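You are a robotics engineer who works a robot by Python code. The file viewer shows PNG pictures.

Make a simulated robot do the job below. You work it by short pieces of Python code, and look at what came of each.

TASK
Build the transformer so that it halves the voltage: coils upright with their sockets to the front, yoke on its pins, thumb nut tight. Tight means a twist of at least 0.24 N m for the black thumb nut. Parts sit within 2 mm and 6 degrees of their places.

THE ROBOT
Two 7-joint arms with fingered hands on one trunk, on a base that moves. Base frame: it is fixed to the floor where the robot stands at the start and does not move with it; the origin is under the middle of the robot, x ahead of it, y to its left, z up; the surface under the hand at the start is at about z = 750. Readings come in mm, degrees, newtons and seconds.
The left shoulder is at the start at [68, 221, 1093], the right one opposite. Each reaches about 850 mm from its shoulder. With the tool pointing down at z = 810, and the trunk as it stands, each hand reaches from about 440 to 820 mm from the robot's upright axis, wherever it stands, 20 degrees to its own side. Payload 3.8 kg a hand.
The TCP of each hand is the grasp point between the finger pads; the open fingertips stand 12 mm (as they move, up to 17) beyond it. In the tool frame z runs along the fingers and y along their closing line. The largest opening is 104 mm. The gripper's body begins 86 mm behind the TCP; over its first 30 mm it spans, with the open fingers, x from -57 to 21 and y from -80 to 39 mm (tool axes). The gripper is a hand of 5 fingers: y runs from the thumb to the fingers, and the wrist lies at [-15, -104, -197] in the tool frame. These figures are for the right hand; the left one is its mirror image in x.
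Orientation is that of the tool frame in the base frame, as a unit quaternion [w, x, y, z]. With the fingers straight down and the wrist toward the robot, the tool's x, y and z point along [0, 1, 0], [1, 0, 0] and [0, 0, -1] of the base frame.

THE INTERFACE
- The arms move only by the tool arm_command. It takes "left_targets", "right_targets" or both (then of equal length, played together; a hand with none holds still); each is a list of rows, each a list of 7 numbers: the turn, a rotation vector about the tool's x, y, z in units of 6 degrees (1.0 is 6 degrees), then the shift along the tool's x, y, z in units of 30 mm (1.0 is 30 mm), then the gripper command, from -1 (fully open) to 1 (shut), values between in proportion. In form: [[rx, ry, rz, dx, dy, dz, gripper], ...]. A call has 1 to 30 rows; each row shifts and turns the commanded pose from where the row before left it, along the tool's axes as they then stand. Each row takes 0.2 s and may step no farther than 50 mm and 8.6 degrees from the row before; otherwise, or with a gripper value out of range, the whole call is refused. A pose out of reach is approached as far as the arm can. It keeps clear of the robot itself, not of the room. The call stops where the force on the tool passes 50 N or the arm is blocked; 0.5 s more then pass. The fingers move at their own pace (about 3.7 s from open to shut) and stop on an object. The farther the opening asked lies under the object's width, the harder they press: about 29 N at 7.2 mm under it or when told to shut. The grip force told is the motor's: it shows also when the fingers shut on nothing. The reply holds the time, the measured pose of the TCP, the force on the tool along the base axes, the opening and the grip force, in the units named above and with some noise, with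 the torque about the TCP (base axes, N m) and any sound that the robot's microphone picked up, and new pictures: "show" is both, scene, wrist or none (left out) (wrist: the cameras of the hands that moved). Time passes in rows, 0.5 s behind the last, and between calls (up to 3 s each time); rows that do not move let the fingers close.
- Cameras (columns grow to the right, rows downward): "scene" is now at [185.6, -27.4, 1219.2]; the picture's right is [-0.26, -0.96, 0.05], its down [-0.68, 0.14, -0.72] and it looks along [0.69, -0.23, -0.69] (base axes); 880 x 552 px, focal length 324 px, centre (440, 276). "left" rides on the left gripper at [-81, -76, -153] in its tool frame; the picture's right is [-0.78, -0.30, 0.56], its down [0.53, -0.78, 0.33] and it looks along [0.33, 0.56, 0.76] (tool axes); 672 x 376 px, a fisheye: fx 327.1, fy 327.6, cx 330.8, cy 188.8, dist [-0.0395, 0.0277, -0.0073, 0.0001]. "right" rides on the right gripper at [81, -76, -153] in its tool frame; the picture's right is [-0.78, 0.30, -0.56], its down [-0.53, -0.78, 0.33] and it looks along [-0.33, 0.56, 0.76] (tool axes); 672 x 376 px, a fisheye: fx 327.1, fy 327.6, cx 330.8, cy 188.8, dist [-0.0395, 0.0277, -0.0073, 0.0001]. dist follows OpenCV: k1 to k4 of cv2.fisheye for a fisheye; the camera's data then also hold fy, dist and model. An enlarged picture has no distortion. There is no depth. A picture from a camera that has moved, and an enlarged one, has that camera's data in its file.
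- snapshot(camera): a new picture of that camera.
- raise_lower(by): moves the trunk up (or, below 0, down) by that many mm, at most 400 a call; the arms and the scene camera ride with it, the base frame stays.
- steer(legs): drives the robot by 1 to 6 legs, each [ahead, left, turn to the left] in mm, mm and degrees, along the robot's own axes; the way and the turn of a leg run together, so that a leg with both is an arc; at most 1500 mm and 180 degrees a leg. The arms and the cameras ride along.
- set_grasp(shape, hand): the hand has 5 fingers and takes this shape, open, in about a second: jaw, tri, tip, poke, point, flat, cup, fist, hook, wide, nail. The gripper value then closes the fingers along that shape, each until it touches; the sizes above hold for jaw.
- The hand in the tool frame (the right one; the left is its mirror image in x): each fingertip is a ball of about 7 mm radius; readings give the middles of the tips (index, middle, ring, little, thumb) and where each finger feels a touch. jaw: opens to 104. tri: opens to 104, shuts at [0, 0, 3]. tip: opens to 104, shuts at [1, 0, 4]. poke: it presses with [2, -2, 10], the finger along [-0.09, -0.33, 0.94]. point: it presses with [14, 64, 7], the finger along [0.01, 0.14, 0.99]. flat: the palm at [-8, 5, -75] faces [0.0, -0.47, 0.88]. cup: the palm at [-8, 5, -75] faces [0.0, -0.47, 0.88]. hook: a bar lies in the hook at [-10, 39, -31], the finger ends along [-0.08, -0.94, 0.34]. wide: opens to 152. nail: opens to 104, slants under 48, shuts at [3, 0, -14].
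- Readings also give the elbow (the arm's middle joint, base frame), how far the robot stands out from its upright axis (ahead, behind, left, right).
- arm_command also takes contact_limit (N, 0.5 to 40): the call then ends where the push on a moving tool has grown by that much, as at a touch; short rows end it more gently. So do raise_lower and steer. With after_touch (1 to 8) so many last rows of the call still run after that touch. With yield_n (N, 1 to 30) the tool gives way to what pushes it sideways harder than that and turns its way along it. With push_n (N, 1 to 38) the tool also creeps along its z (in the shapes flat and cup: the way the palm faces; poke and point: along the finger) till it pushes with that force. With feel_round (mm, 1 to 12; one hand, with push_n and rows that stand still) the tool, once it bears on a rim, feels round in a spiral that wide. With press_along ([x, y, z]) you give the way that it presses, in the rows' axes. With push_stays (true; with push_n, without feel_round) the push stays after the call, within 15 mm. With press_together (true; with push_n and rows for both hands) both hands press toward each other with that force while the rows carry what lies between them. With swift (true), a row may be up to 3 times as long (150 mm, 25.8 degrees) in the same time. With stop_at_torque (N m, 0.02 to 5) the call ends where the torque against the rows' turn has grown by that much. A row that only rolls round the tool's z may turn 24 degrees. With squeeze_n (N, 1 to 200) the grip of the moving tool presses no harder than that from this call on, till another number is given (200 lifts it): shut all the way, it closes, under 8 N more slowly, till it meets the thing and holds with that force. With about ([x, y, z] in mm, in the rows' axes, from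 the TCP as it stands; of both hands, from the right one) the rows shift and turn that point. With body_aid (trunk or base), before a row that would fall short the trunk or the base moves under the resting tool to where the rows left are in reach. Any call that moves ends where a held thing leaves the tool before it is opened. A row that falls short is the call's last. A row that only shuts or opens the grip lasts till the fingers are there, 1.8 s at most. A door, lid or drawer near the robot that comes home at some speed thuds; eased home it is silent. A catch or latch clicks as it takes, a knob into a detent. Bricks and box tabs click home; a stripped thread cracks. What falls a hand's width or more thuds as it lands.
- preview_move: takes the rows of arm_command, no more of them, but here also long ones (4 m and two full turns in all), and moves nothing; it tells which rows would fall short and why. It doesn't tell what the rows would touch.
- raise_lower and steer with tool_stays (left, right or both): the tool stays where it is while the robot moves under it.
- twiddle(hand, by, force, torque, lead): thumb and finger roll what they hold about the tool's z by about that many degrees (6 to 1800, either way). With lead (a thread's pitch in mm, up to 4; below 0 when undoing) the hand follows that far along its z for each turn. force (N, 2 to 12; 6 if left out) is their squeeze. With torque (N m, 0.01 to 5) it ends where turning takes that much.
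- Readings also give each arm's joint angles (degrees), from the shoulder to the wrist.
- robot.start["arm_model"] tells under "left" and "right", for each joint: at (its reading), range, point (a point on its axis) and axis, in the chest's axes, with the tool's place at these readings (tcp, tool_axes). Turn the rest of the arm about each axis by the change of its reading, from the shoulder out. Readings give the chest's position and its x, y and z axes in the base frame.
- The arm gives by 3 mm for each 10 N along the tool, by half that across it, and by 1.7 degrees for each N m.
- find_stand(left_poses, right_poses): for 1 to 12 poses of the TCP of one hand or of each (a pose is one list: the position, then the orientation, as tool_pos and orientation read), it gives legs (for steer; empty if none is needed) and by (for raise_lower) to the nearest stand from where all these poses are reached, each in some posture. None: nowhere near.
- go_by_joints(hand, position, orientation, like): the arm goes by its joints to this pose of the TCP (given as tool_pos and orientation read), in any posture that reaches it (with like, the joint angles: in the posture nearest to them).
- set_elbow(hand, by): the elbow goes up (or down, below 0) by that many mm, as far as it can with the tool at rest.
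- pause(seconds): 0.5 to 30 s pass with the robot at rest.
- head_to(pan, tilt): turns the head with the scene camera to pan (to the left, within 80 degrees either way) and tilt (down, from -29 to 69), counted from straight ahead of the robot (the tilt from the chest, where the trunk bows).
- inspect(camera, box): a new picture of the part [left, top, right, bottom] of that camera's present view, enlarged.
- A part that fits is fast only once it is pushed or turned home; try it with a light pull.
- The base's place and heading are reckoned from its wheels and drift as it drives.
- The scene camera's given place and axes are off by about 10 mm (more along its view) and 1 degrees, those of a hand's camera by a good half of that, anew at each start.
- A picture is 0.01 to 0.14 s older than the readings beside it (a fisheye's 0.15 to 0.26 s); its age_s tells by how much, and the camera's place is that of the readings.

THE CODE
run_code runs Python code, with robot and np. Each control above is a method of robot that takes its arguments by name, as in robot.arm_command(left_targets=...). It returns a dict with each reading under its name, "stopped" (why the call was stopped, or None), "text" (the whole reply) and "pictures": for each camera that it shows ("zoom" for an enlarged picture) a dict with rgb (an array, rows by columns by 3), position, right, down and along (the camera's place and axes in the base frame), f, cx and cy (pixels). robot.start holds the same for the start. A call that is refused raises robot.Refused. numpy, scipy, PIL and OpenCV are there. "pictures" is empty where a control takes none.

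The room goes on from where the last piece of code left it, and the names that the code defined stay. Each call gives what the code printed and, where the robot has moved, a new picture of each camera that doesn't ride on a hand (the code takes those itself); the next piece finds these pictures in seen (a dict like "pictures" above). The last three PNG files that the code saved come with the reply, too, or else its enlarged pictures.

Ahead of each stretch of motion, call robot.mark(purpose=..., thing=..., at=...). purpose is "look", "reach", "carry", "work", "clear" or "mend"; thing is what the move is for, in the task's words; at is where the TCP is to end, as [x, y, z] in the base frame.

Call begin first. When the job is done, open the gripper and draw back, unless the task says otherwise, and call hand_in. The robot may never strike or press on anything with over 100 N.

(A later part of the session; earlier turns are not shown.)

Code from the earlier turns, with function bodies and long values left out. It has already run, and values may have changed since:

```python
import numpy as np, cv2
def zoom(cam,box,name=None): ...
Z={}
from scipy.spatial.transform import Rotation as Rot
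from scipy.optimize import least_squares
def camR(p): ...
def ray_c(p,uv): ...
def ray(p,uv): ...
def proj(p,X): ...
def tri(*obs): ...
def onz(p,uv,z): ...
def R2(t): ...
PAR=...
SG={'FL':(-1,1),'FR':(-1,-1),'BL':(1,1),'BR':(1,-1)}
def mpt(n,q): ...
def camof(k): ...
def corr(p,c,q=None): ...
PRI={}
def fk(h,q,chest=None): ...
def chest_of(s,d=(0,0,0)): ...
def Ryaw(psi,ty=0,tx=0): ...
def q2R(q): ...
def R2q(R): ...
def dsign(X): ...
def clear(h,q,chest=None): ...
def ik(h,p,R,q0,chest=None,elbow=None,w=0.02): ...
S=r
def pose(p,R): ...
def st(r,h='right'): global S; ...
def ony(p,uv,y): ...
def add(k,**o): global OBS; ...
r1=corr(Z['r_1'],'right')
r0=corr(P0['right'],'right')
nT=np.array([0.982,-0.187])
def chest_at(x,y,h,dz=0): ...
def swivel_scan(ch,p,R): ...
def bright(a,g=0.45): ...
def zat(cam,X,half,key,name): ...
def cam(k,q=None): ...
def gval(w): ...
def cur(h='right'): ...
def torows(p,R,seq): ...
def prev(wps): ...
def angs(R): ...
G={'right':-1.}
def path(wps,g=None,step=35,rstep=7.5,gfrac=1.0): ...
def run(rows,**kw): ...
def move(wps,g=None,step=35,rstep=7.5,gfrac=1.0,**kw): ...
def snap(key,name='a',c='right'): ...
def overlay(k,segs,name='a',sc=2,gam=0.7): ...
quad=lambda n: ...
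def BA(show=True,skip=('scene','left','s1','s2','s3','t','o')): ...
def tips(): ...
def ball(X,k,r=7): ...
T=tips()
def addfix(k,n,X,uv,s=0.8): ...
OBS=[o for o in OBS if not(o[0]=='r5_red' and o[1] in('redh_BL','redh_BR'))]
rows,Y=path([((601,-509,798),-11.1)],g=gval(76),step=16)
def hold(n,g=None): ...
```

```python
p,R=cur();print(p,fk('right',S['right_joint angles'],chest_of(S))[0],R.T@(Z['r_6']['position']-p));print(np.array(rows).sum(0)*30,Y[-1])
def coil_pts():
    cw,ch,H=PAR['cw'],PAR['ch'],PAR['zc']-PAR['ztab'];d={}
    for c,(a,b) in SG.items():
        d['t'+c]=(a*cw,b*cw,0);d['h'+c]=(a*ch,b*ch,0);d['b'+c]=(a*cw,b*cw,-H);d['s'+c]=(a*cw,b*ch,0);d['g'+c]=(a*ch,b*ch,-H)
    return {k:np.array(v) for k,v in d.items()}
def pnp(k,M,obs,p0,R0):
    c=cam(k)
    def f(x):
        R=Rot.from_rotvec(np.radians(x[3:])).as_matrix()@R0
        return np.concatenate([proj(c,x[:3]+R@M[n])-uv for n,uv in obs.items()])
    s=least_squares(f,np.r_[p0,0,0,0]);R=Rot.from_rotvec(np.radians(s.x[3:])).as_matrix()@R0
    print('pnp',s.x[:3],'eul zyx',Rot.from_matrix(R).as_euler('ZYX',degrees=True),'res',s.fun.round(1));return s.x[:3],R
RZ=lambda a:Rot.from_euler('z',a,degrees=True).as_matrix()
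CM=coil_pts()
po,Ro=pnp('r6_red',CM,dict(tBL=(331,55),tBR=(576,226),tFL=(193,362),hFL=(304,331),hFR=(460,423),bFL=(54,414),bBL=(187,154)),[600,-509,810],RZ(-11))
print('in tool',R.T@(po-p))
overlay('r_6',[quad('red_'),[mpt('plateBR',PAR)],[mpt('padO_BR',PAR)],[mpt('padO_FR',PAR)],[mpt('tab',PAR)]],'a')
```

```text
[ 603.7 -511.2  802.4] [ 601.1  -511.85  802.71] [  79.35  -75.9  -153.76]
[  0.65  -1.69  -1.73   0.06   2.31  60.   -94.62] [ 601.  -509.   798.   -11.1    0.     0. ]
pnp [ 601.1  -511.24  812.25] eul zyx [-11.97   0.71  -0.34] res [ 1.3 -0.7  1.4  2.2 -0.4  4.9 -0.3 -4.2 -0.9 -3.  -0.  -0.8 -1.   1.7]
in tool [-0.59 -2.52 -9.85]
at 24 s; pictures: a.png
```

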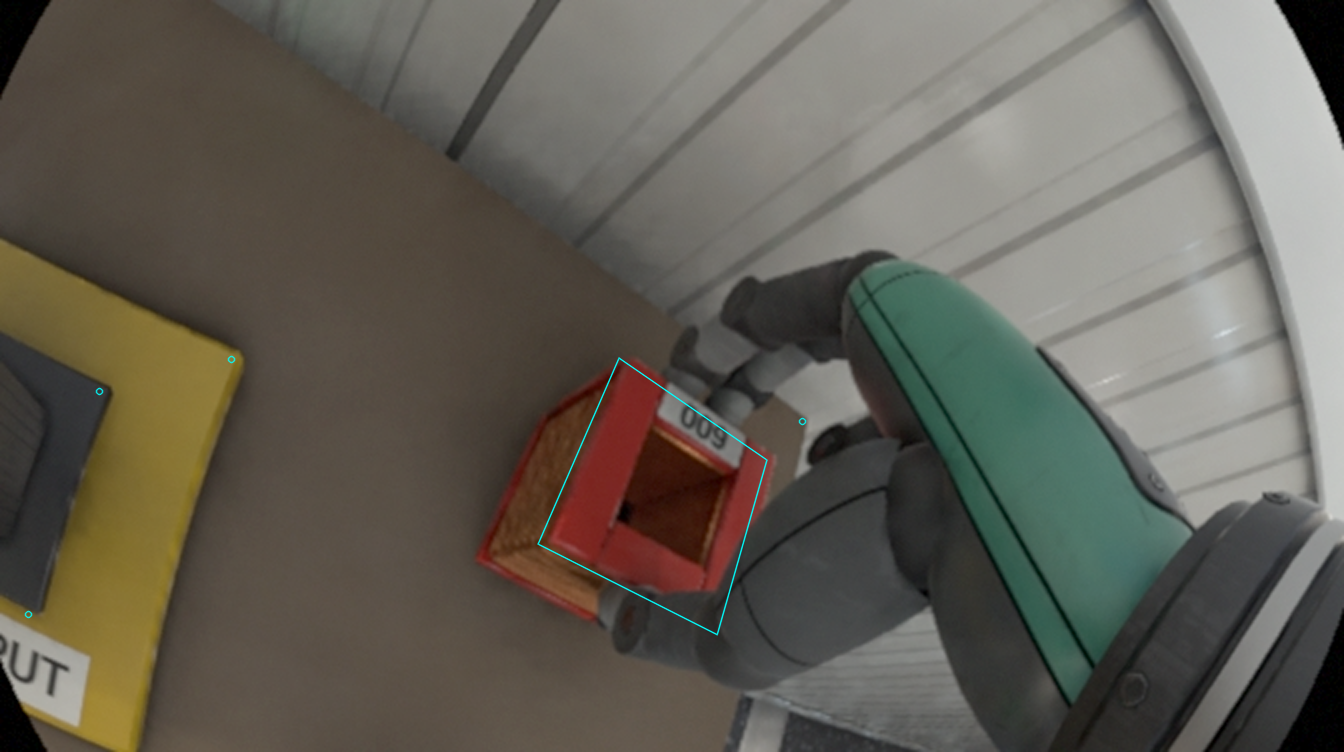

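```python
W=[((603,-511,850),-11),((597,-480,925),8),((580,-400,968),60),((562,-320,975),115),((549,-262,970),160),((544,-238,950),179),((544,-238,928),181.5)]
rows,Y=path(W,step=25,rstep=8.0);print(len(rows))
q=np.array(S['right_joint angles']);ch=chest_of(S)
for i,y in enumerate(Y):
    q,e=ik('right',y[:3],Ryaw(*y[3:]),q,ch)
    if i%3==0 or i==len(Y)-1: print(y.round(),q.round(),round(e,1),min(clear('right',q,ch).values()))
prev(W)
```

```text
30
[ 604. -511.  812.  -11.   -0.   -0.] [ 31.  76. -56.  70.  63. -26.  35.] 0.0 85
[ 602. -505.  879.   -7.    0.    0.] [ 33.  85. -55.  80.  72. -30.  28.] 0.0 120
[ 595. -471.  934.   14.    0.    0.] [ 35.  90. -52.  84.  98. -34. -10.] 0.0 138
[ 588. -435.  957.   37.    0.    0.] [ 38.  88. -49.  81. 115. -46. -42.] 0.0 134
[ 580. -400.  968.   60.    0.    0.] [ 42.  81. -46.  76. 117. -63. -63.] 0.0 138
[ 572. -365.  972.   84.    0.    0.] [ 50.  71. -46.  70. 114. -80. -80.] 0.0 141
[ 565. -331.  975.  107.    0.    0.] [ 57.  62. -48.  64. 109. -95. -95.] 0.0 121
[ 557. -300.  974.  130.    0.    0.] [  63.   54.  -52.   59.  103. -107. -111.] 0.0 104
[ 551. -270.  971.  153.    0.    0.] [  69.   47.  -61.   57.   99. -115. -127.] 0.0 102
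[ 544. -239.  956.  177.    0.    0.] [  77.   43.  -79.   58.  101. -115. -144.] 0.0 97
[ 544. -238.  928.  182.    0.    0.] [  76.   41.  -81.   56.   98. -113. -150.] 0.0 96
every row is in reach
right fingertips at the last pose, as now bent (base frame): [[510.0, -246.0, 923.0], [509.0, -228.0, 923.0], [549.0, -211.0, 989.0], [548.0, -200.0, 995.0], [574.0, -235.0, 924.0]]
at 24 s; pictures: scene
```

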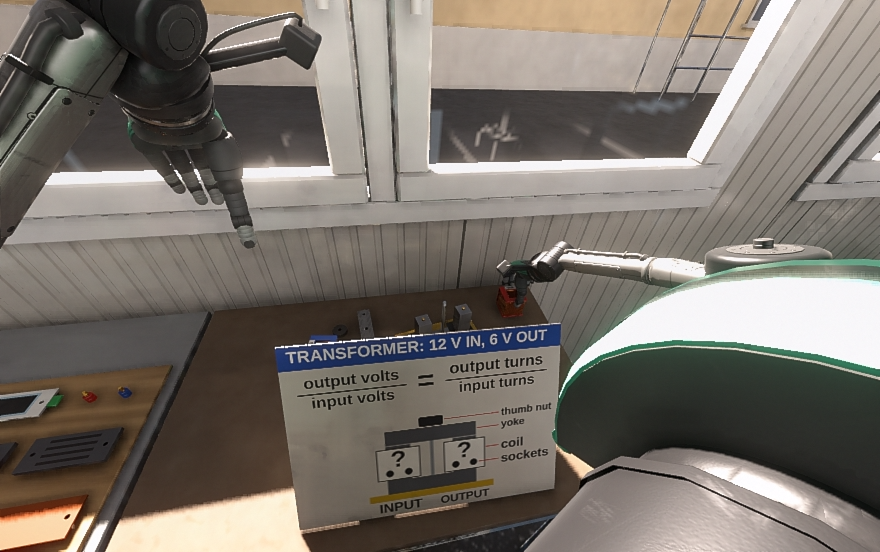

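```python
robot.mark(purpose='carry',thing='600-turn coil onto the INPUT leg',at=[543,-240,845])
W=[((603,-511,850),-11),((597,-480,925),8),((580,-400,968),60),((562,-320,975),115),((548,-262,970),160),((542.5,-239.5,950),179),((542.5,-239.5,930),181.8)]
r=move(W,step=26,rstep=8.2);print(S['right_fingertips'])
snap('r_7','a');zat('right',(546,-265,850),130,'r7','b');zat('scene',(546,-255,900),45,'s7','c');
```

```text
t 25.4 stop stopped in row 7 (right hand): the held thing left the tool; the commanded pose is now the measured one | pos [595.2, -478.9, 926.3] yaw 8.0 z [ 0.01 -0.01 -1.  ] F [-0.2, -0.3, -0.3] M [-0.02, 0.02, 0.0] w 19.1 0.1
  q [33.3, 90.3, -51.6, 84.9, 90.9, -31.7, 1.3] elbow [187.0, -523.5, 1241.7] chest [-6.0, -43.4, 1251.4] [0.968, 0.246, -0.0494] base [12.7, -38.2, 14.5]
  clr {'up': 241, 'fore': 148, 'wr': 171, 'hand': 195, 'cam': 139, 'fing': 320, 'th': 211}
  * right joints allow a turn about the tool's z of [0.0, 0.0]
  * stops so far 2
  * stopped in row 7 (right hand) the held thing left the tool; the commanded pose is now the measured one
[[9.4, 18.1, 3.8], [-8.6, 16.4, 3.8], [-25.0, -6.8, -55.6], [-35.9, -9.2, -63.3], [0.7, -14.9, 3.0]]
at 26 s; pictures: scene, a.png, b.png, c.png
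```

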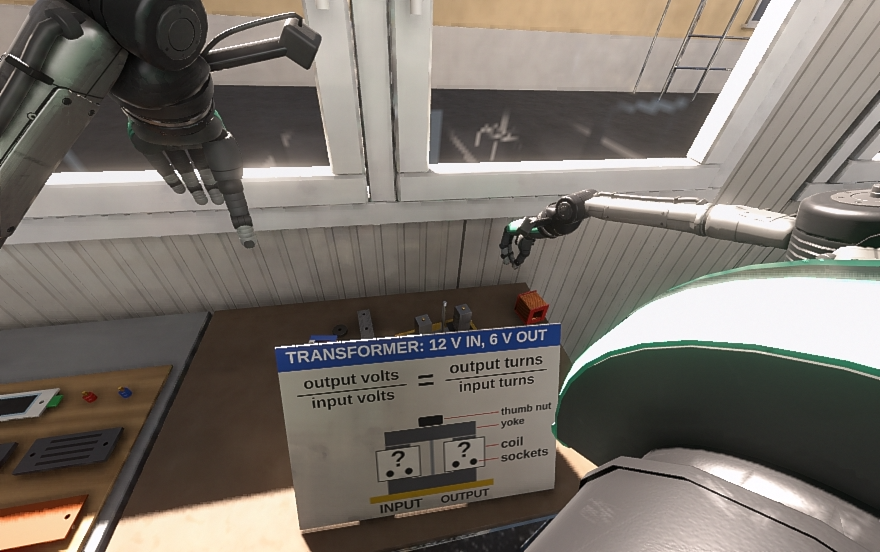

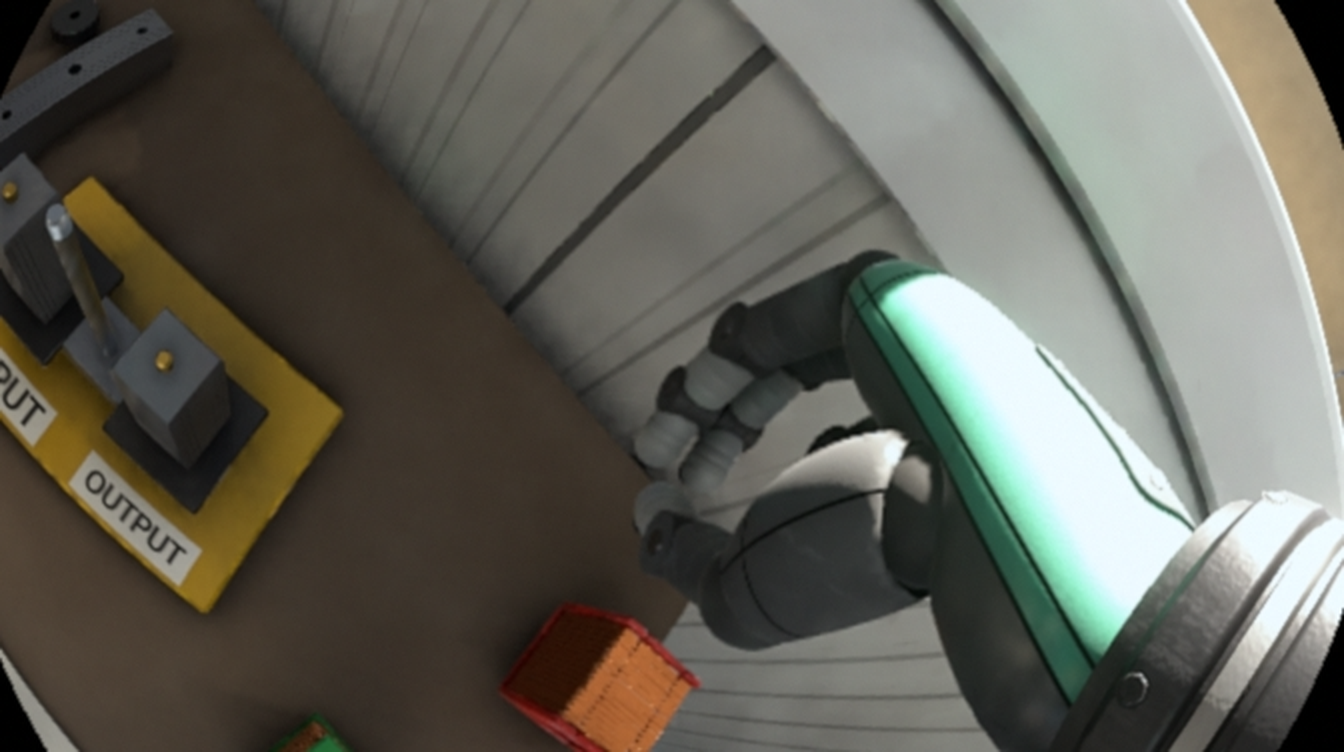

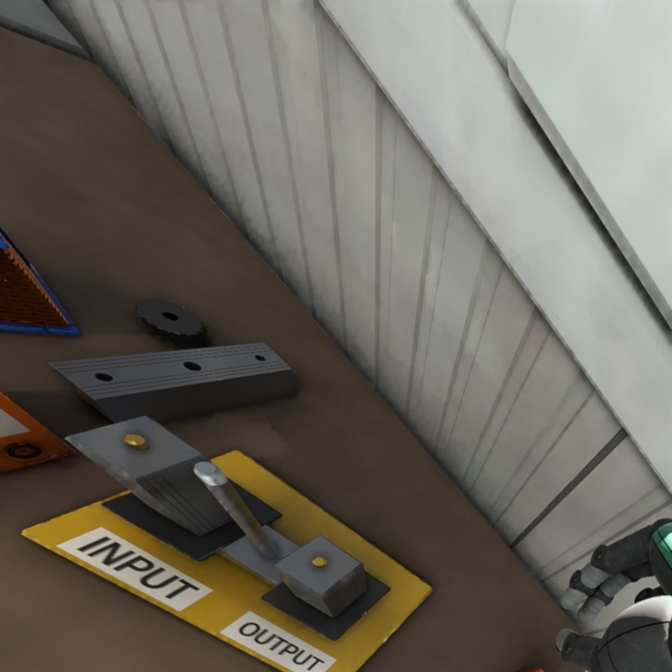

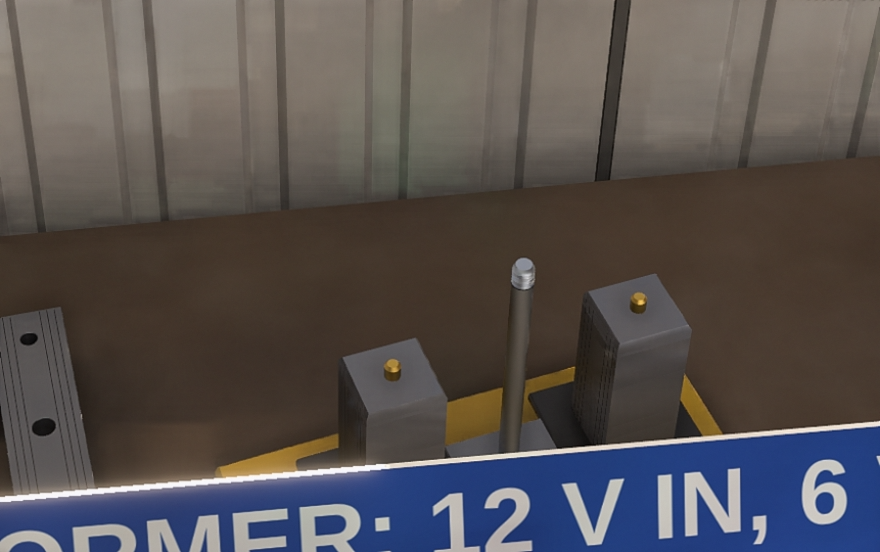

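```python
snap('r_8','a');Z['r8']=zoom('right',[230,270,370,376],'b');Z['s8']=zoom('scene',[490,278,580,334],'c')
```

```text
at 26 s; pictures: a.png, b.png, c.png
```

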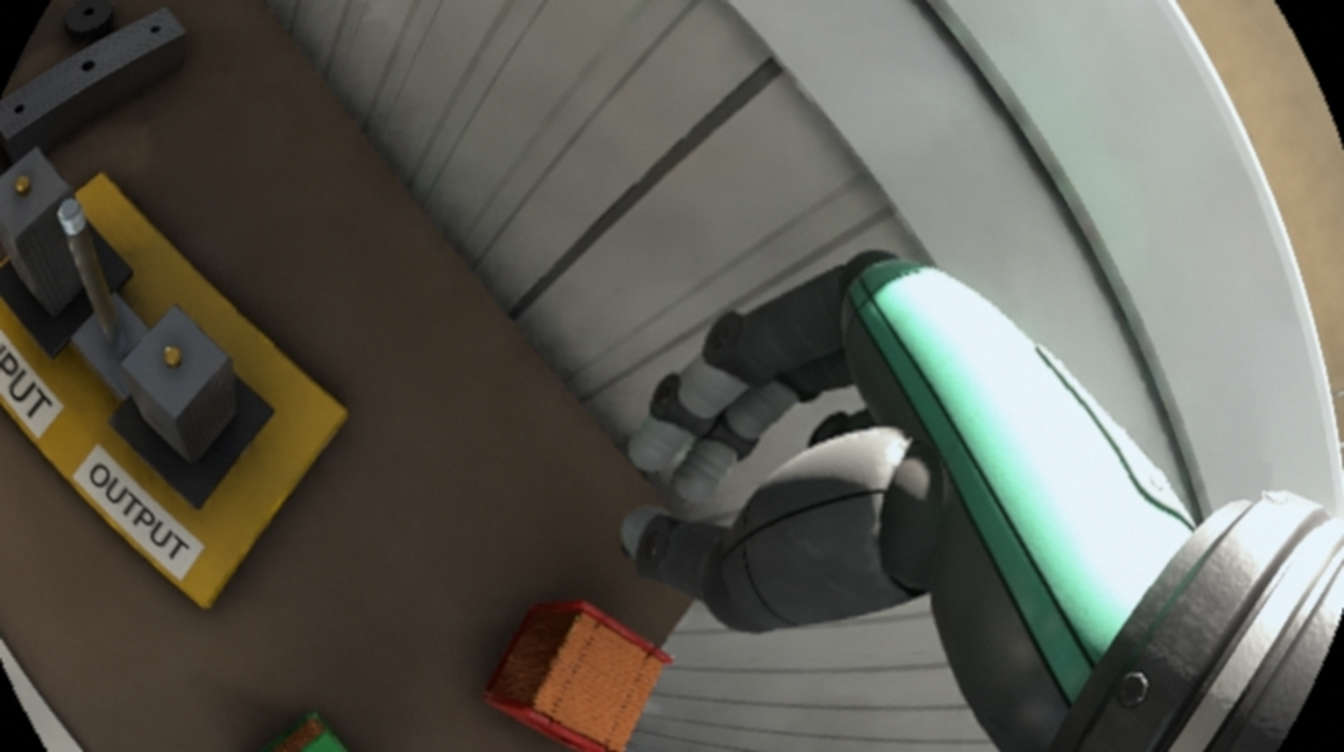

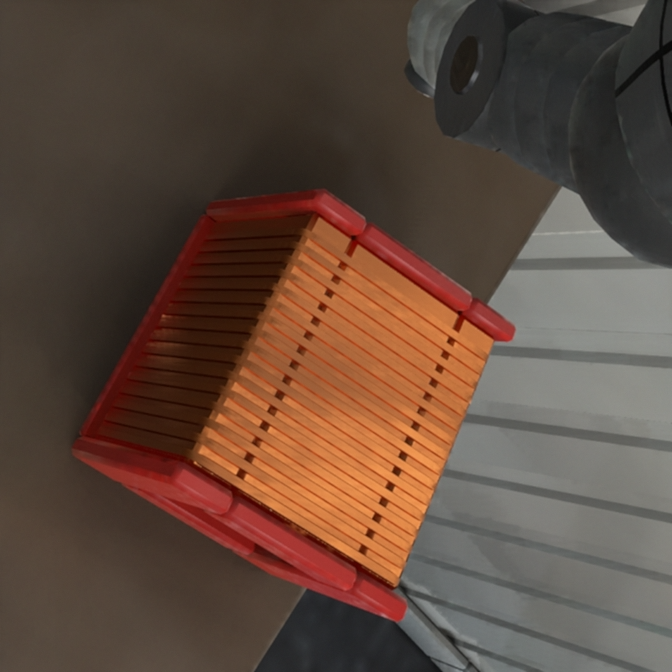

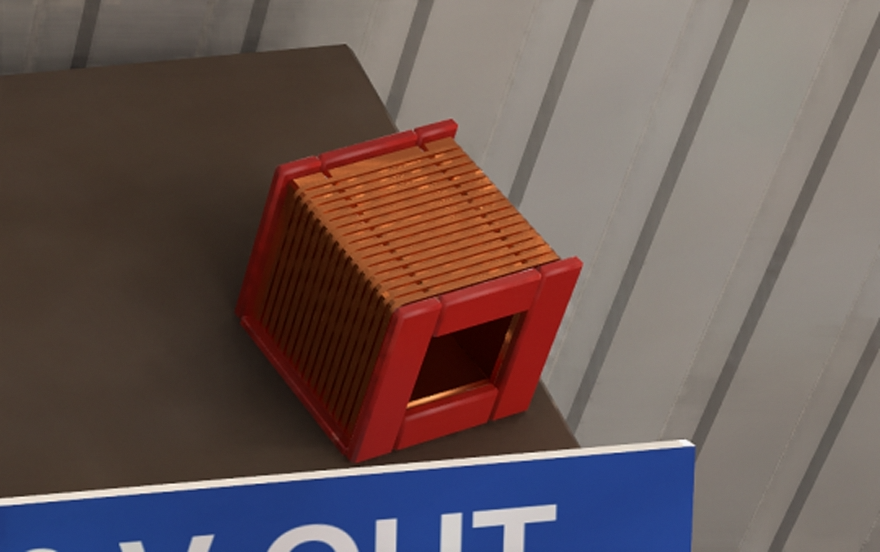

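```python
Z['r8b']=zoom('right',[230,270,370,376]);print('change',np.abs(Z['r8b']['rgb'].astype(int)-Z['r8']['rgb']).mean())
S=robot.snapshot(camera='right') if 'right_tool_pos' in robot.snapshot(camera='right') else S
print(cur()[0],Z['r8b']['position'],Z['r8']['position'],Z['r_7']['position'])
R0=RZ(-12)@Rot.from_euler('y',90,degrees=True).as_matrix()
pr,Rr=pnp('r8',CM,dict(tFL=(324,187),tFR=(518,324),bFR=(403,622),bFL=(172,482),tBL=(209,202),bBL=(71,454)),[600,-560,780],R0)
cr=pr+Rr@[0,0,-29];print('centre',cr,'axis',Rr[:,2],np.degrees(np.arctan2(Rr[1,2],Rr[0,2])),'n',cr[:2]@nT)
c8=cam('r8');print('edge',onz(c8,(560,188),752),onz(c8,(253,671),752))
c6=cam('r6_red');p6=np.array([603.7,-511.2,802.4]);R6=Ryaw(-11.4)
def ontoolx(c,uv,x,p,R):
    o,d=ray(c,uv);o=R.T@(o-p);d=R.T@d;return o+d*(x-o[0])/d[0]
print('IP',ontoolx(c6,(323,515),9,p6,R6),'DIP',ontoolx(c6,(420,38),16,p6,R6))
print('seam',tri((cam('r_8'),(388,32)),(r1,(298,127)),(r0,(374,59))), 'seam foot dir',onz(cam('r_8'),(257,158),752))
zat('right',(546,-300,830),105,'r8_core','a')
```

```text
change 6.929685285572562
[ 595.2 -478.9  926.3] [ 508.7 -409.  1076.8] [ 508.7 -409.  1076.8] [ 508.5 -409.  1077.1]
pnp [ 592.36 -548.78  781.49] eul zyx [165.97  89.4  164.59] res [-3.3  1.   0.9  3.   3.2 -0.8  0.5 -0.9 -0.1 -0.2 -1.5 -1.8]
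centre [ 563.37 -549.48  781.78] axis [ 1.    0.02 -0.01] 1.3812655416812372 n 655.9800751044297
edge [ 649.97 -609.21  752.  ] [ 516.94 -584.8   752.  ]
IP [  9.   -43.62 -23.37] DIP [ 16.    36.55 -13.99]
seam (array([ 743.44, -418.05,  964.79]), [4.1, 3.6, 1.4]) seam foot dir [ 720.92 -420.48  752.  ]
at 26 s; pictures: a.png
```

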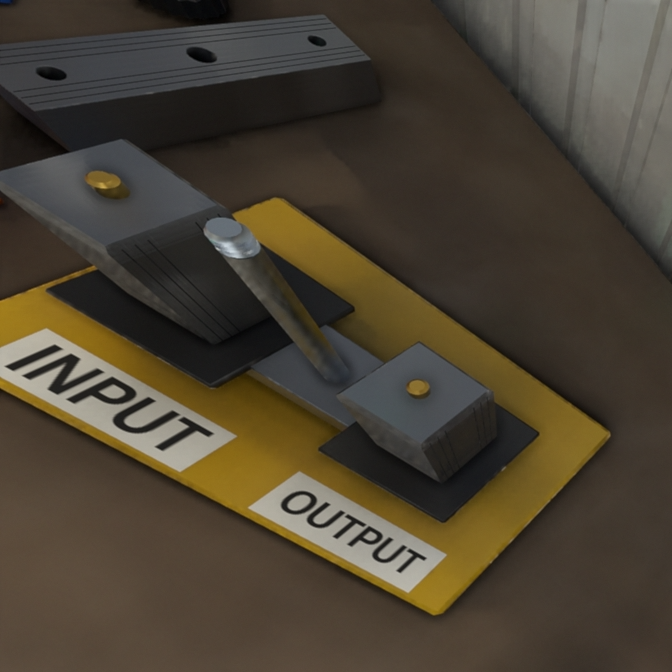

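```python
add('r8_core',pinI=(100,180),pinO=(417,386),rod=(226,230),plateFR=(439,615),plateBL=(278,197),plateBR=(611,433),I_BL=(125,139),I_FR=(108,246),O_BL=(420,341),O_BR=(494,393),O_FR=(423,443),O_FL=(336,395),padI_FL=(47,290),padI_FR=(211,384),padI_BR=(355,308),padO_FL=(319,447),padO_FR=(444,519),padO_BR=(539,433),yk1=(317,41),yk0=(201,55),yk2=(52,73))
GR={}
def grp(k):
    key=(camof(k),)+tuple(np.round(Z[k]['position'],1))
    if key not in GR:
        GR[key]=len(GR)
        for i in range(6): PAR[f'p{GR[key]}_{i}']=0.;PRI[f'p{GR[key]}_{i}']=(0,1.2 if i<3 else .2)
    return GR[key]
_cam0=cam
def cam(k,q=None):
    q=q or PAR;o=_cam0(k,q);key=(camof(k),)+tuple(np.round(Z[k]['position'],1))
    return corr(o,f'p{GR[key]}_',q) if key in GR else o
_BA=BA
def BA():
    for o in OBS: grp(o[0])
    _BA(skip=('scene','left','s1','s2','s3','t','o')+tuple(f'p{i}' for i in range(10)))
    for k,i in list(GR.items())[-3:]: print(k,np.array([PAR[f'p{i}_{j}'] for j in range(6)]))
BA()
s1=mpt('s1',PAR);s2=mpt('s2',PAR);s3=mpt('s3',PAR)
def wallclr(q,ch):
    p,R,P,A=fk('right',q,ch);return round(min(804-P[5][:2]@nT-50,804-(p+R@[86,-84,-164])[:2]@nT-26))
def sim(W,q=None,x0=None,ch=None,n=6):
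    q=np.array(S['right_joint angles']) if q is None else q;ch=ch or chest_of(S)
    if x0 is None: p,R=cur();x0=np.r_[p,angs(R)]
    for w in W:
        x1=np.r_[w[0],(list(w[1:])+[0,0])[:3]];m=999;em=0;wm=999
        for y in np.linspace(x0,x1,n+1)[1:]:
            q,e=ik('right',y[:3],Ryaw(*y[3:]),q,ch);c=clear('right',q,ch);m=min(m,*c.values());em=max(e,em);wm=min(wm,wallclr(q,ch))
        print(w,q.round(),'err',round(em,1),'elb',fk('right',q,ch)[2][3].round(),'sign',m,min(c,key=c.get),'wall',wm);x0=x1
    return q,x0
W=[((530,-470,930),80),((450,-478,900),150),((442.5,-481,850),162.5),((442.5,-481,789),162.5),((445,-478,860),163),((490,-410,935),172),((547,-343,930),181.3),((547,-343,832),181.3),((547,-343,930),181.3),((540,-420,940),90),((550,-490,920),0),((571,-549,860),-88.6,-12),((571,-549,783),-88.6,-12),((565,-535,815),-80,-5),((530,-470,810),-30,55),((530,-470,796),-30,58)]
sim(W);prev(W);print(Ryaw(-88.6,-12)@[-15,-104,-197])
```

```text
rms 0.9986197306813109
cx=549.0(1.4)  cy=-287.5(1.1)  cth=0.9(0.3)  hs=47.9(0.2)  lw=14.3(0.1)  zt=859.9(1.7)  zp=865.7(1.7)  zr=898.9(1.7)  zpad=794.8(1.8)  pw=27.3(0.1)  zpl=763.2(2.1)  pb=99.1(0.4)  pf=59.2(0.4)  pk=58.6(0.5)  rx=601.9(0.9)  ry=-509.6(1.2)  rth=-11.6(0.3)  cw=28.6(0.1)  zc=809.0(1.9)  gx=446.9(0.9)  gy=-473.0(1.4)  gth=-17.9(0.4)  ch=15.4(0.2)  yx=634.3(2.2)  yy=-126.6(1.4)  yth=-4.7(0.3)  yl=62.8(0.4)  yw=14.6(0.2)  zy=780.3(2.0)  nx=664.7(3.2)  ny=-66.4(1.8)  zn=765.9(3.7)  zs=1016.2(2.2)  ztab=751.3(2.1)  right0=-1.8(1.1)  right1=0.2(1.3)  right2=5.1(2.0)  right3=-0.3(0.2)  right4=-0.2(0.2)  right5=-0.4(0.2)
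('r_red', 'red_FL', (380, 163)) 3.8
('r4_core', 'padO_FL', (361, 412)) 3.5
('right', np.float64(396.5), np.float64(-268.4), np.float64(1368.5)) [-0.29 -0.21  0.   -0.04  0.04  0.  ]
('right', np.float64(539.9), np.float64(-414.2), np.float64(1012.3)) [ 0.44  0.29  0.55  0.03  0.03 -0.01]
('right', np.float64(508.7), np.float64(-409.0), np.float64(1076.8)) [-0.08 -0.19 -0.89  0.04 -0.05 -0.02]
((530, -470, 930), 80) [ 40.  80. -49.  62. 126. -77. -96.] err 0.0 elb [ 214. -509. 1205.] sign 114 cam wall 129
((450, -478, 900), 150) [  45.   75.  -55.   65.  104. -106. -148.] err 0.0 elb [ 232. -495. 1187.] sign 78 hand wall 110
((442.5, -481, 850), 162.5) [  44.   71.  -59.   62.   96. -104. -160.] err 0.0 elb [ 241. -484. 1168.] sign 79 hand wall 120
((442.5, -481, 789), 162.5) [  42.   62.  -61.   51.   93.  -99. -166.] err 0.0 elb [ 256. -459. 1136.] sign 60 fore wall 124
((445, -478, 860), 163) [  44.   71.  -59.   64.   96. -105. -160.] err 0.0 elb [ 240. -485. 1171.] sign 67 hand wall 122
((490, -410, 935), 172) [  63.   66.  -68.   68.   96. -115. -155.] err 0.0 elb [ 276. -464. 1188.] sign 76 hand wall 93
((547, -343, 930), 181.3) [  76.   49.  -81.   52.   94. -115. -163.] err 0.0 elb [ 335. -393. 1190.] sign 89 up wall 54
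((547, -343, 832), 181.3) [  67.   39.  -82.   34.   90. -106. -172.] err 0.6 elb [ 344. -347. 1148.] sign 73 fore wall 54
((547, -343, 930), 181.3) [  76.   49.  -81.   52.   94. -115. -163.] err 0.0 elb [ 335. -393. 1190.] sign 82 up wall 54
((540, -420, 940), 90) [ 62.  78. -71.  65. 127. -79. -97.] err 0.0 elb [ 235. -498. 1211.] sign 119 cam wall 46
((550, -490, 920), 0) [ 50.  99. -74.  96.  79. -27.  22.] err 0.0 elb [ 153. -533. 1266.] sign 91 cam wall 134
((571, -549, 860), -88.6, -12) [ 59.  61. -72.  55.  48. -87.  98.] err 0.0 elb [ 284. -448. 1165.] sign 87 fore wall 17
((571, -549, 783), -88.6, -12) [ 55.  50. -73.  36.  47. -76.  96.] err 0.0 elb [ 304. -403. 1128.] sign 38 fore wall 17
((565, -535, 815), -80, -5) [ 51.  67. -73.  67.  46. -75. 106.] err 0.0 elb [ 258. -470. 1161.] sign 44 fore wall 24
((530, -470, 810), -30, 55) [-27.  52.  12.  72. -30.  24. 146.] err 0.2 elb [  84. -490. 1083.] sign 46 cam wall 109
((530, -470, 796), -30, 58) [-22.  48.  11.  66. -29.  30. 142.] err 0.0 elb [  90. -475. 1064.] sign 105 fore wall 277
every row is in reach
right fingertips at the last pose, as now bent (base frame): [[545.0, -469.0, 801.0], [538.0, -477.0, 785.0], [494.0, -519.0, 803.0], [487.0, -528.0, 797.0], [525.0, -464.0, 793.0]]
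[ 23.74 104.61 195.81]
at 26 s; pictures: scene
```

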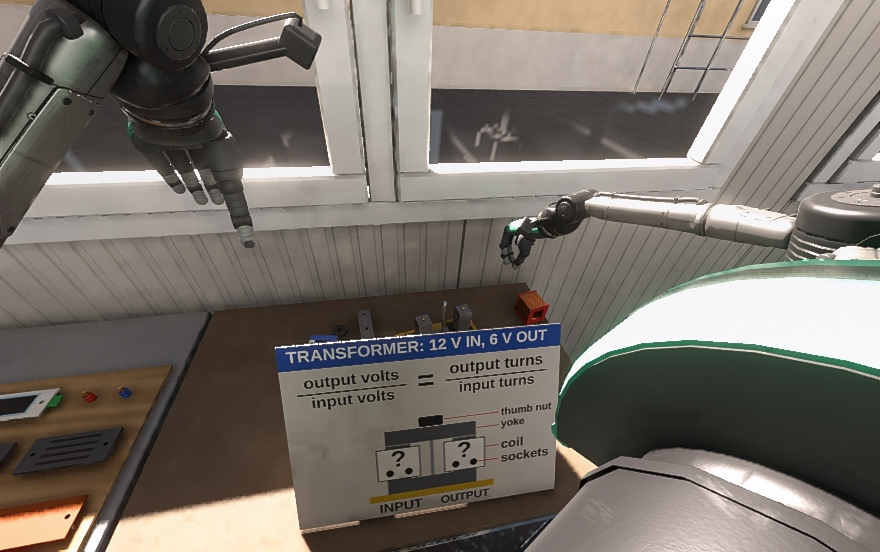

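```python
ch=chest_of(S);q0=np.array(S['right_joint angles'])
def jpath(q0,q1):
    for a in np.linspace(0,1,11):
        q=q0+(q1-q0)*a;p,R,P,A=fk('right',q,ch);c=clear('right',q,ch);print(p.round(),'cam',(p+R@[86,-84,-164]).round(),'sign',min(c.values()),min(c,key=c.get),'wall',wallclr(q,ch),round(804-max((p+R@[0,y,5])[:2]@nT for y in(-68,70))))
q1,e=ik('right',np.array([447,-481,900]),Ryaw(162),np.array([45,75,-55,65,-80,108,25.]),ch);print(q1,e);jpath(q0,q1)
```

```text
[ 45.62  74.27 -55.61  67.22 -82.31 109.22  22.86] 0.0005426730336781508
[ 595. -480.  927.] cam [ 499. -405. 1090.] sign 139 cam wall 176 64
[ 651. -501.  958.] cam [ 506. -413. 1070.] sign 138 cam wall 170 9
[ 692. -496.  999.] cam [ 511. -422. 1054.] sign 139 cam wall 164 -19
[ 713. -465. 1033.] cam [ 512. -431. 1040.] sign 139 cam wall 159 -16
[ 711. -420. 1050.] cam [ 510. -444. 1026.] sign 139 cam wall 153 16
[ 687. -374. 1042.] cam [ 505. -461. 1013.] sign 139 fore wall 148 40
[ 646. -343. 1012.] cam [ 500. -484. 1004.] sign 137 fore wall 142 67
[ 596. -339.  969.] cam [ 495. -512. 1003.] sign 133 fore wall 136 104
[ 541. -364.  927.] cam [ 493. -543. 1012.] sign 104 hand wall 131 143
[ 490. -416.  900.] cam [ 495. -570. 1032.] sign 82 hand wall 125 179
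[ 447. -481.  900.] cam [ 500. -589. 1064.] sign 74 hand wall 120 208
at 26 s; pictures: none, as the robot has not moved
```

```python
robot.mark(purpose='reach',thing='300-turn coil',at=[445,-480,788])
r=robot.set_grasp(shape='jaw',hand='right');S=r;G['right']=-1.
pg=np.array([PAR['gx'],PAR['gy'],850])+Ryaw(162.1)@[7,1,0];print(pg)
r=move([((530,-470,925),80),((455,-479,890),150),(pg,162.1)],g=gval(84),rstep=8.2);print(S['right_fingertips'])
snap('r_9','a');zat('right',(447,-473,795),75,'r9_grn','b');Z['s9']=zoom('scene',[490,278,580,334],'c')
```

```text
[ 443.82 -479.32  850.  ]
t 31.6 stop None | pos [443.3, -478.3, 849.9] yaw 162.0 z [ 0.  0. -1.] F [-0.2, -0.4, -0.3] M [0.0, 0.0, 0.0] w 81.3 0.0
  q [42.3, 70.4, -56.9, 62.8, 96.2, -104.2, -159.7] elbow [236.3, -485.0, 1166.8] chest [-6.2, -43.1, 1250.9] [0.968, 0.246, -0.0491] base [12.7, -38.2, 14.5]
  clr {'up': 149, 'fore': 96, 'wr': 133, 'hand': 91, 'cam': 206, 'fing': 117, 'th': 178}
  * right joints allow a turn about the tool's z of [180.0, -20.0]
  * stops so far 2
[[6.4, 48.7, 3.8], [-11.1, 48.5, 4.6], [-27.2, 50.5, -0.5], [-41.7, 47.0, -13.3], [0.2, -50.2, 3.2]]
at 32 s; pictures: scene, a.png, b.png, c.png
```

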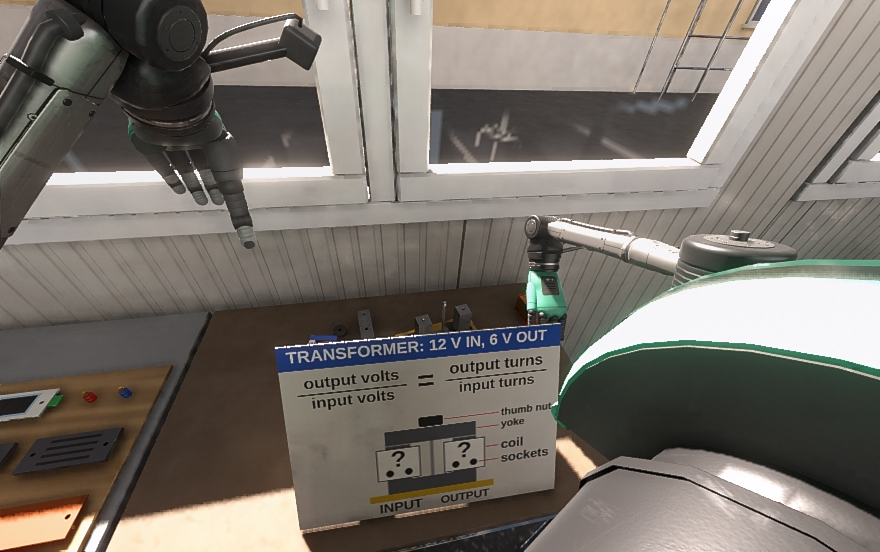

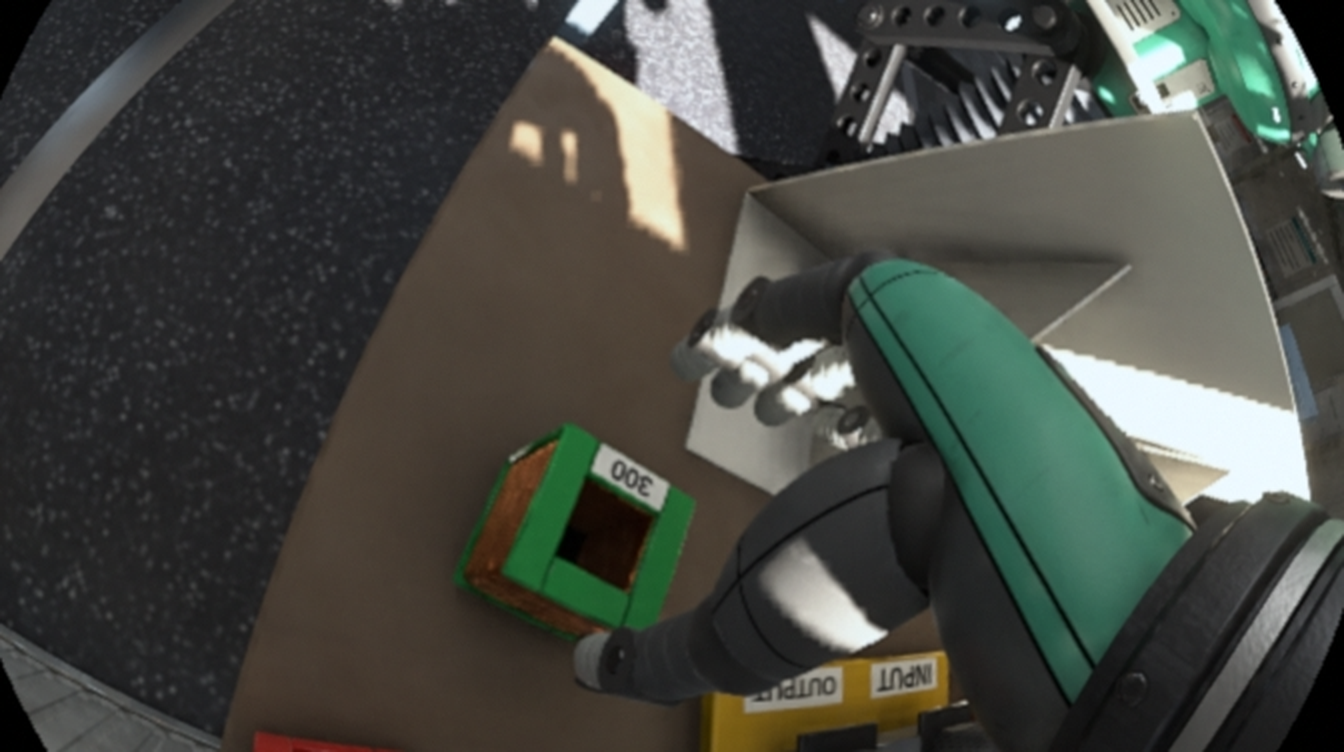

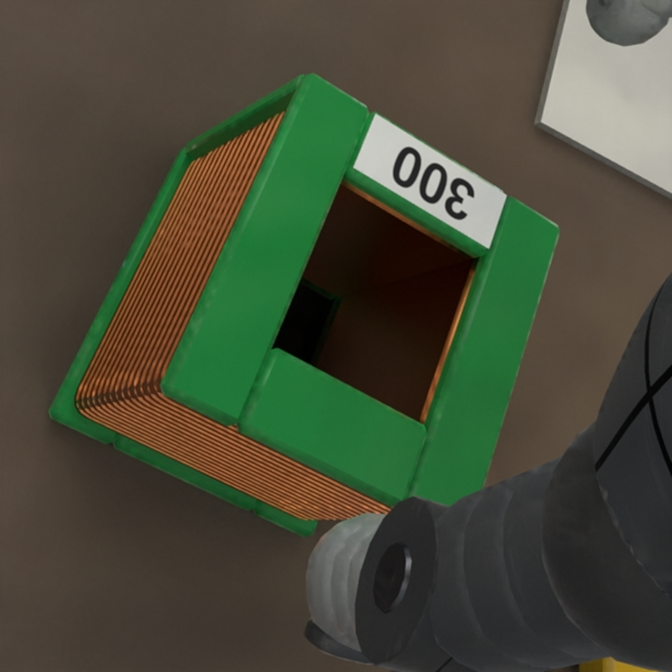

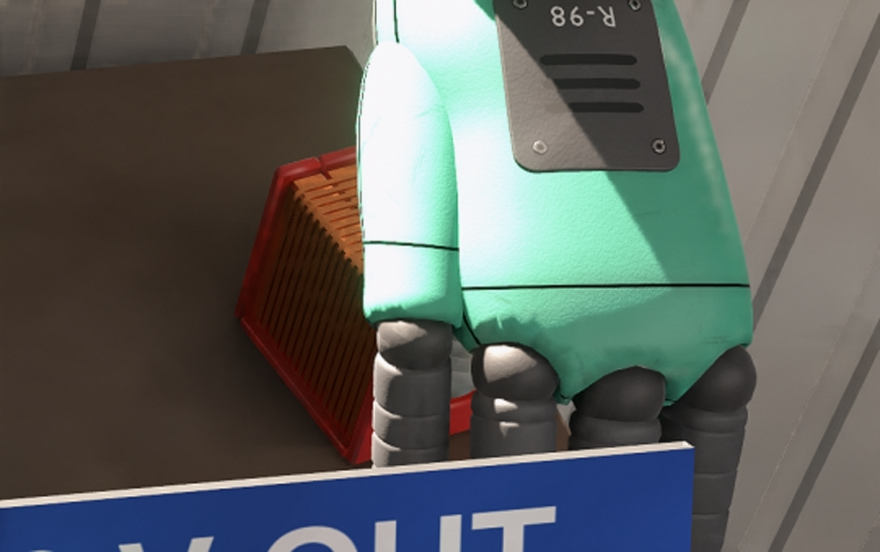

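```python
add('r9_grn',grn_FR=(310,71),grn_FL=(563,227),grn_BR=(163,381),grnh_BR=(274,346),grnh_BL=(428,425),grnb_BR=(46,416),grnb_FR=(182,152),grnb_BL=(311,539))
BA()
p,R=cur();print('in tool',R.T@(np.array([PAR['gx'],PAR['gy'],PAR['zc']])-p))
Z['r9_t']=zoom('right',[220,130,466,376]);T=tips();overlay('r9_t',[ball(T[i],'r9_t') for i in (0,1,2,3,4)]+[quad('grn_'),quad('grnh_')],'a')
```

```text
rms 1.047697670105087
cx=549.3(1.2)  cy=-287.8(0.8)  cth=0.9(0.3)  hs=47.9(0.2)  lw=14.3(0.1)  zt=859.1(1.4)  zp=864.9(1.4)  zr=898.2(1.4)  zpad=794.0(1.5)  pw=27.4(0.1)  zpl=762.3(1.8)  pb=99.2(0.4)  pf=59.2(0.4)  pk=58.6(0.5)  rx=602.3(0.7)  ry=-510.1(0.8)  rth=-11.6(0.3)  cw=28.6(0.1)  zc=808.2(1.4)  gx=447.2(0.7)  gy=-473.5(0.9)  gth=-17.9(0.3)  ch=15.3(0.2)  yx=634.7(2.0)  yy=-126.7(1.2)  yth=-4.7(0.3)  yl=62.9(0.4)  yw=14.6(0.2)  zy=779.4(1.7)  nx=665.1(3.0)  ny=-66.5(1.7)  zn=765.1(3.5)  zs=1015.7(2.1)  ztab=750.3(1.6)  right0=-1.5(0.9)  right1=0.4(1.0)  right2=5.7(1.4)  right3=-0.3(0.2)  right4=-0.2(0.1)  right5=-0.3(0.2)
('r_red', 'red_FL', (380, 163)) 3.8
('r4_core', 'padO_FL', (361, 412)) 3.5
('r9_grn', 'grn_BR', (163, 381)) 3.6
('right', np.float64(539.9), np.float64(-414.2), np.float64(1012.3)) [ 0.26  0.25  0.82  0.02  0.01 -0.02]
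('right', np.float64(508.7), np.float64(-409.0), np.float64(1076.8)) [-0.22 -0.06 -0.78  0.01 -0.05 -0.04]
('right', np.float64(491.3), np.float64(-579.6), np.float64(1002.8)) [ 0.46 -0.22 -0.13  0.15  0.06  0.1 ]
in tool [-5.67 -2.23 41.71]
at 32 s; pictures: a.png
```

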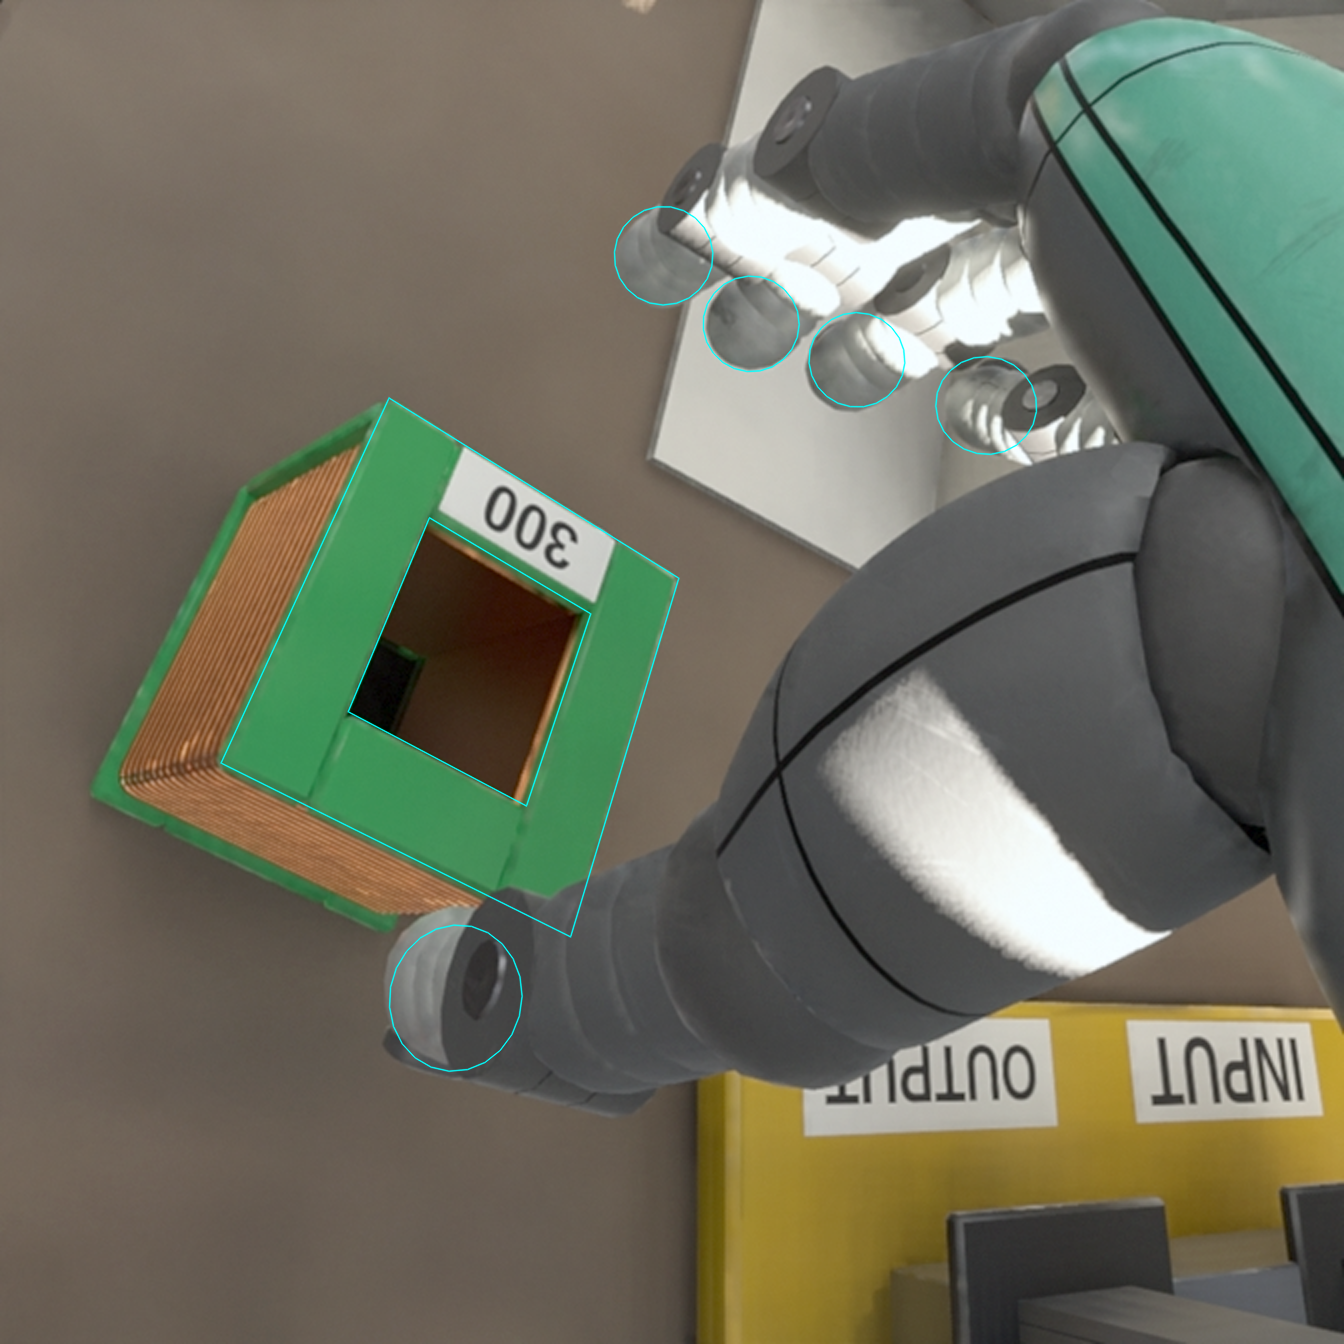

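```python
robot.mark(purpose='reach',thing='300-turn coil',at=[445,-480,786])
pg=np.array([PAR['gx'],PAR['gy'],785.5])+Ryaw(162.1)@[6.5,0.5,0]
rows,Y=path([(pg,162.1)],g=gval(76),step=16)
r=run(rows+hold(3,gval(38)),squeeze_n=20)
print(pg,S['right_fingertips']);snap('r_10','a');zat('right',(447,-473,795),105,'r10','b')
```

```text
t 35.0 stop None | pos [444.6, -481.8, 786.0] yaw 161.9 z [-0.  0. -1.] F [-0.8, 0.5, 3.6] M [-0.02, 0.03, 0.04] w 47.7 19.8
  q [41.4, 61.0, -58.3, 48.9, 91.7, -99.8, -166.2] elbow [258.7, -452.8, 1130.4] chest [-6.4, -42.9, 1250.9] [0.968, 0.246, -0.049] base [12.7, -38.2, 14.5]
  clr {'up': 102, 'fore': 56, 'wr': 160, 'hand': 124, 'cam': 221, 'fing': 150, 'th': 210}
  * left_mean force [-0.17, -0.07, -0.03]
  * right_mean force [-0.1, 0.1, 0.85]
  * right_touch [[5.9, 27.6, 4.0], [-10.8, 27.8, 3.8], [-27.6, 28.0, 1.0], [-37.8, 28.2, -12.1], [1.2, -27.4, 3.4]]
  * right joints allow a turn about the tool's z of [100.0, -10.0]
  * stops so far 2
[ 444.72 -479.52  785.5 ] [[6.1, 31.7, 4.4], [-10.7, 33.0, 4.2], [-28.1, 32.6, -0.5], [-43.5, 29.9, -11.7], [0.7, -33.3, 2.6]]
at 35 s; pictures: scene, a.png, b.png
```

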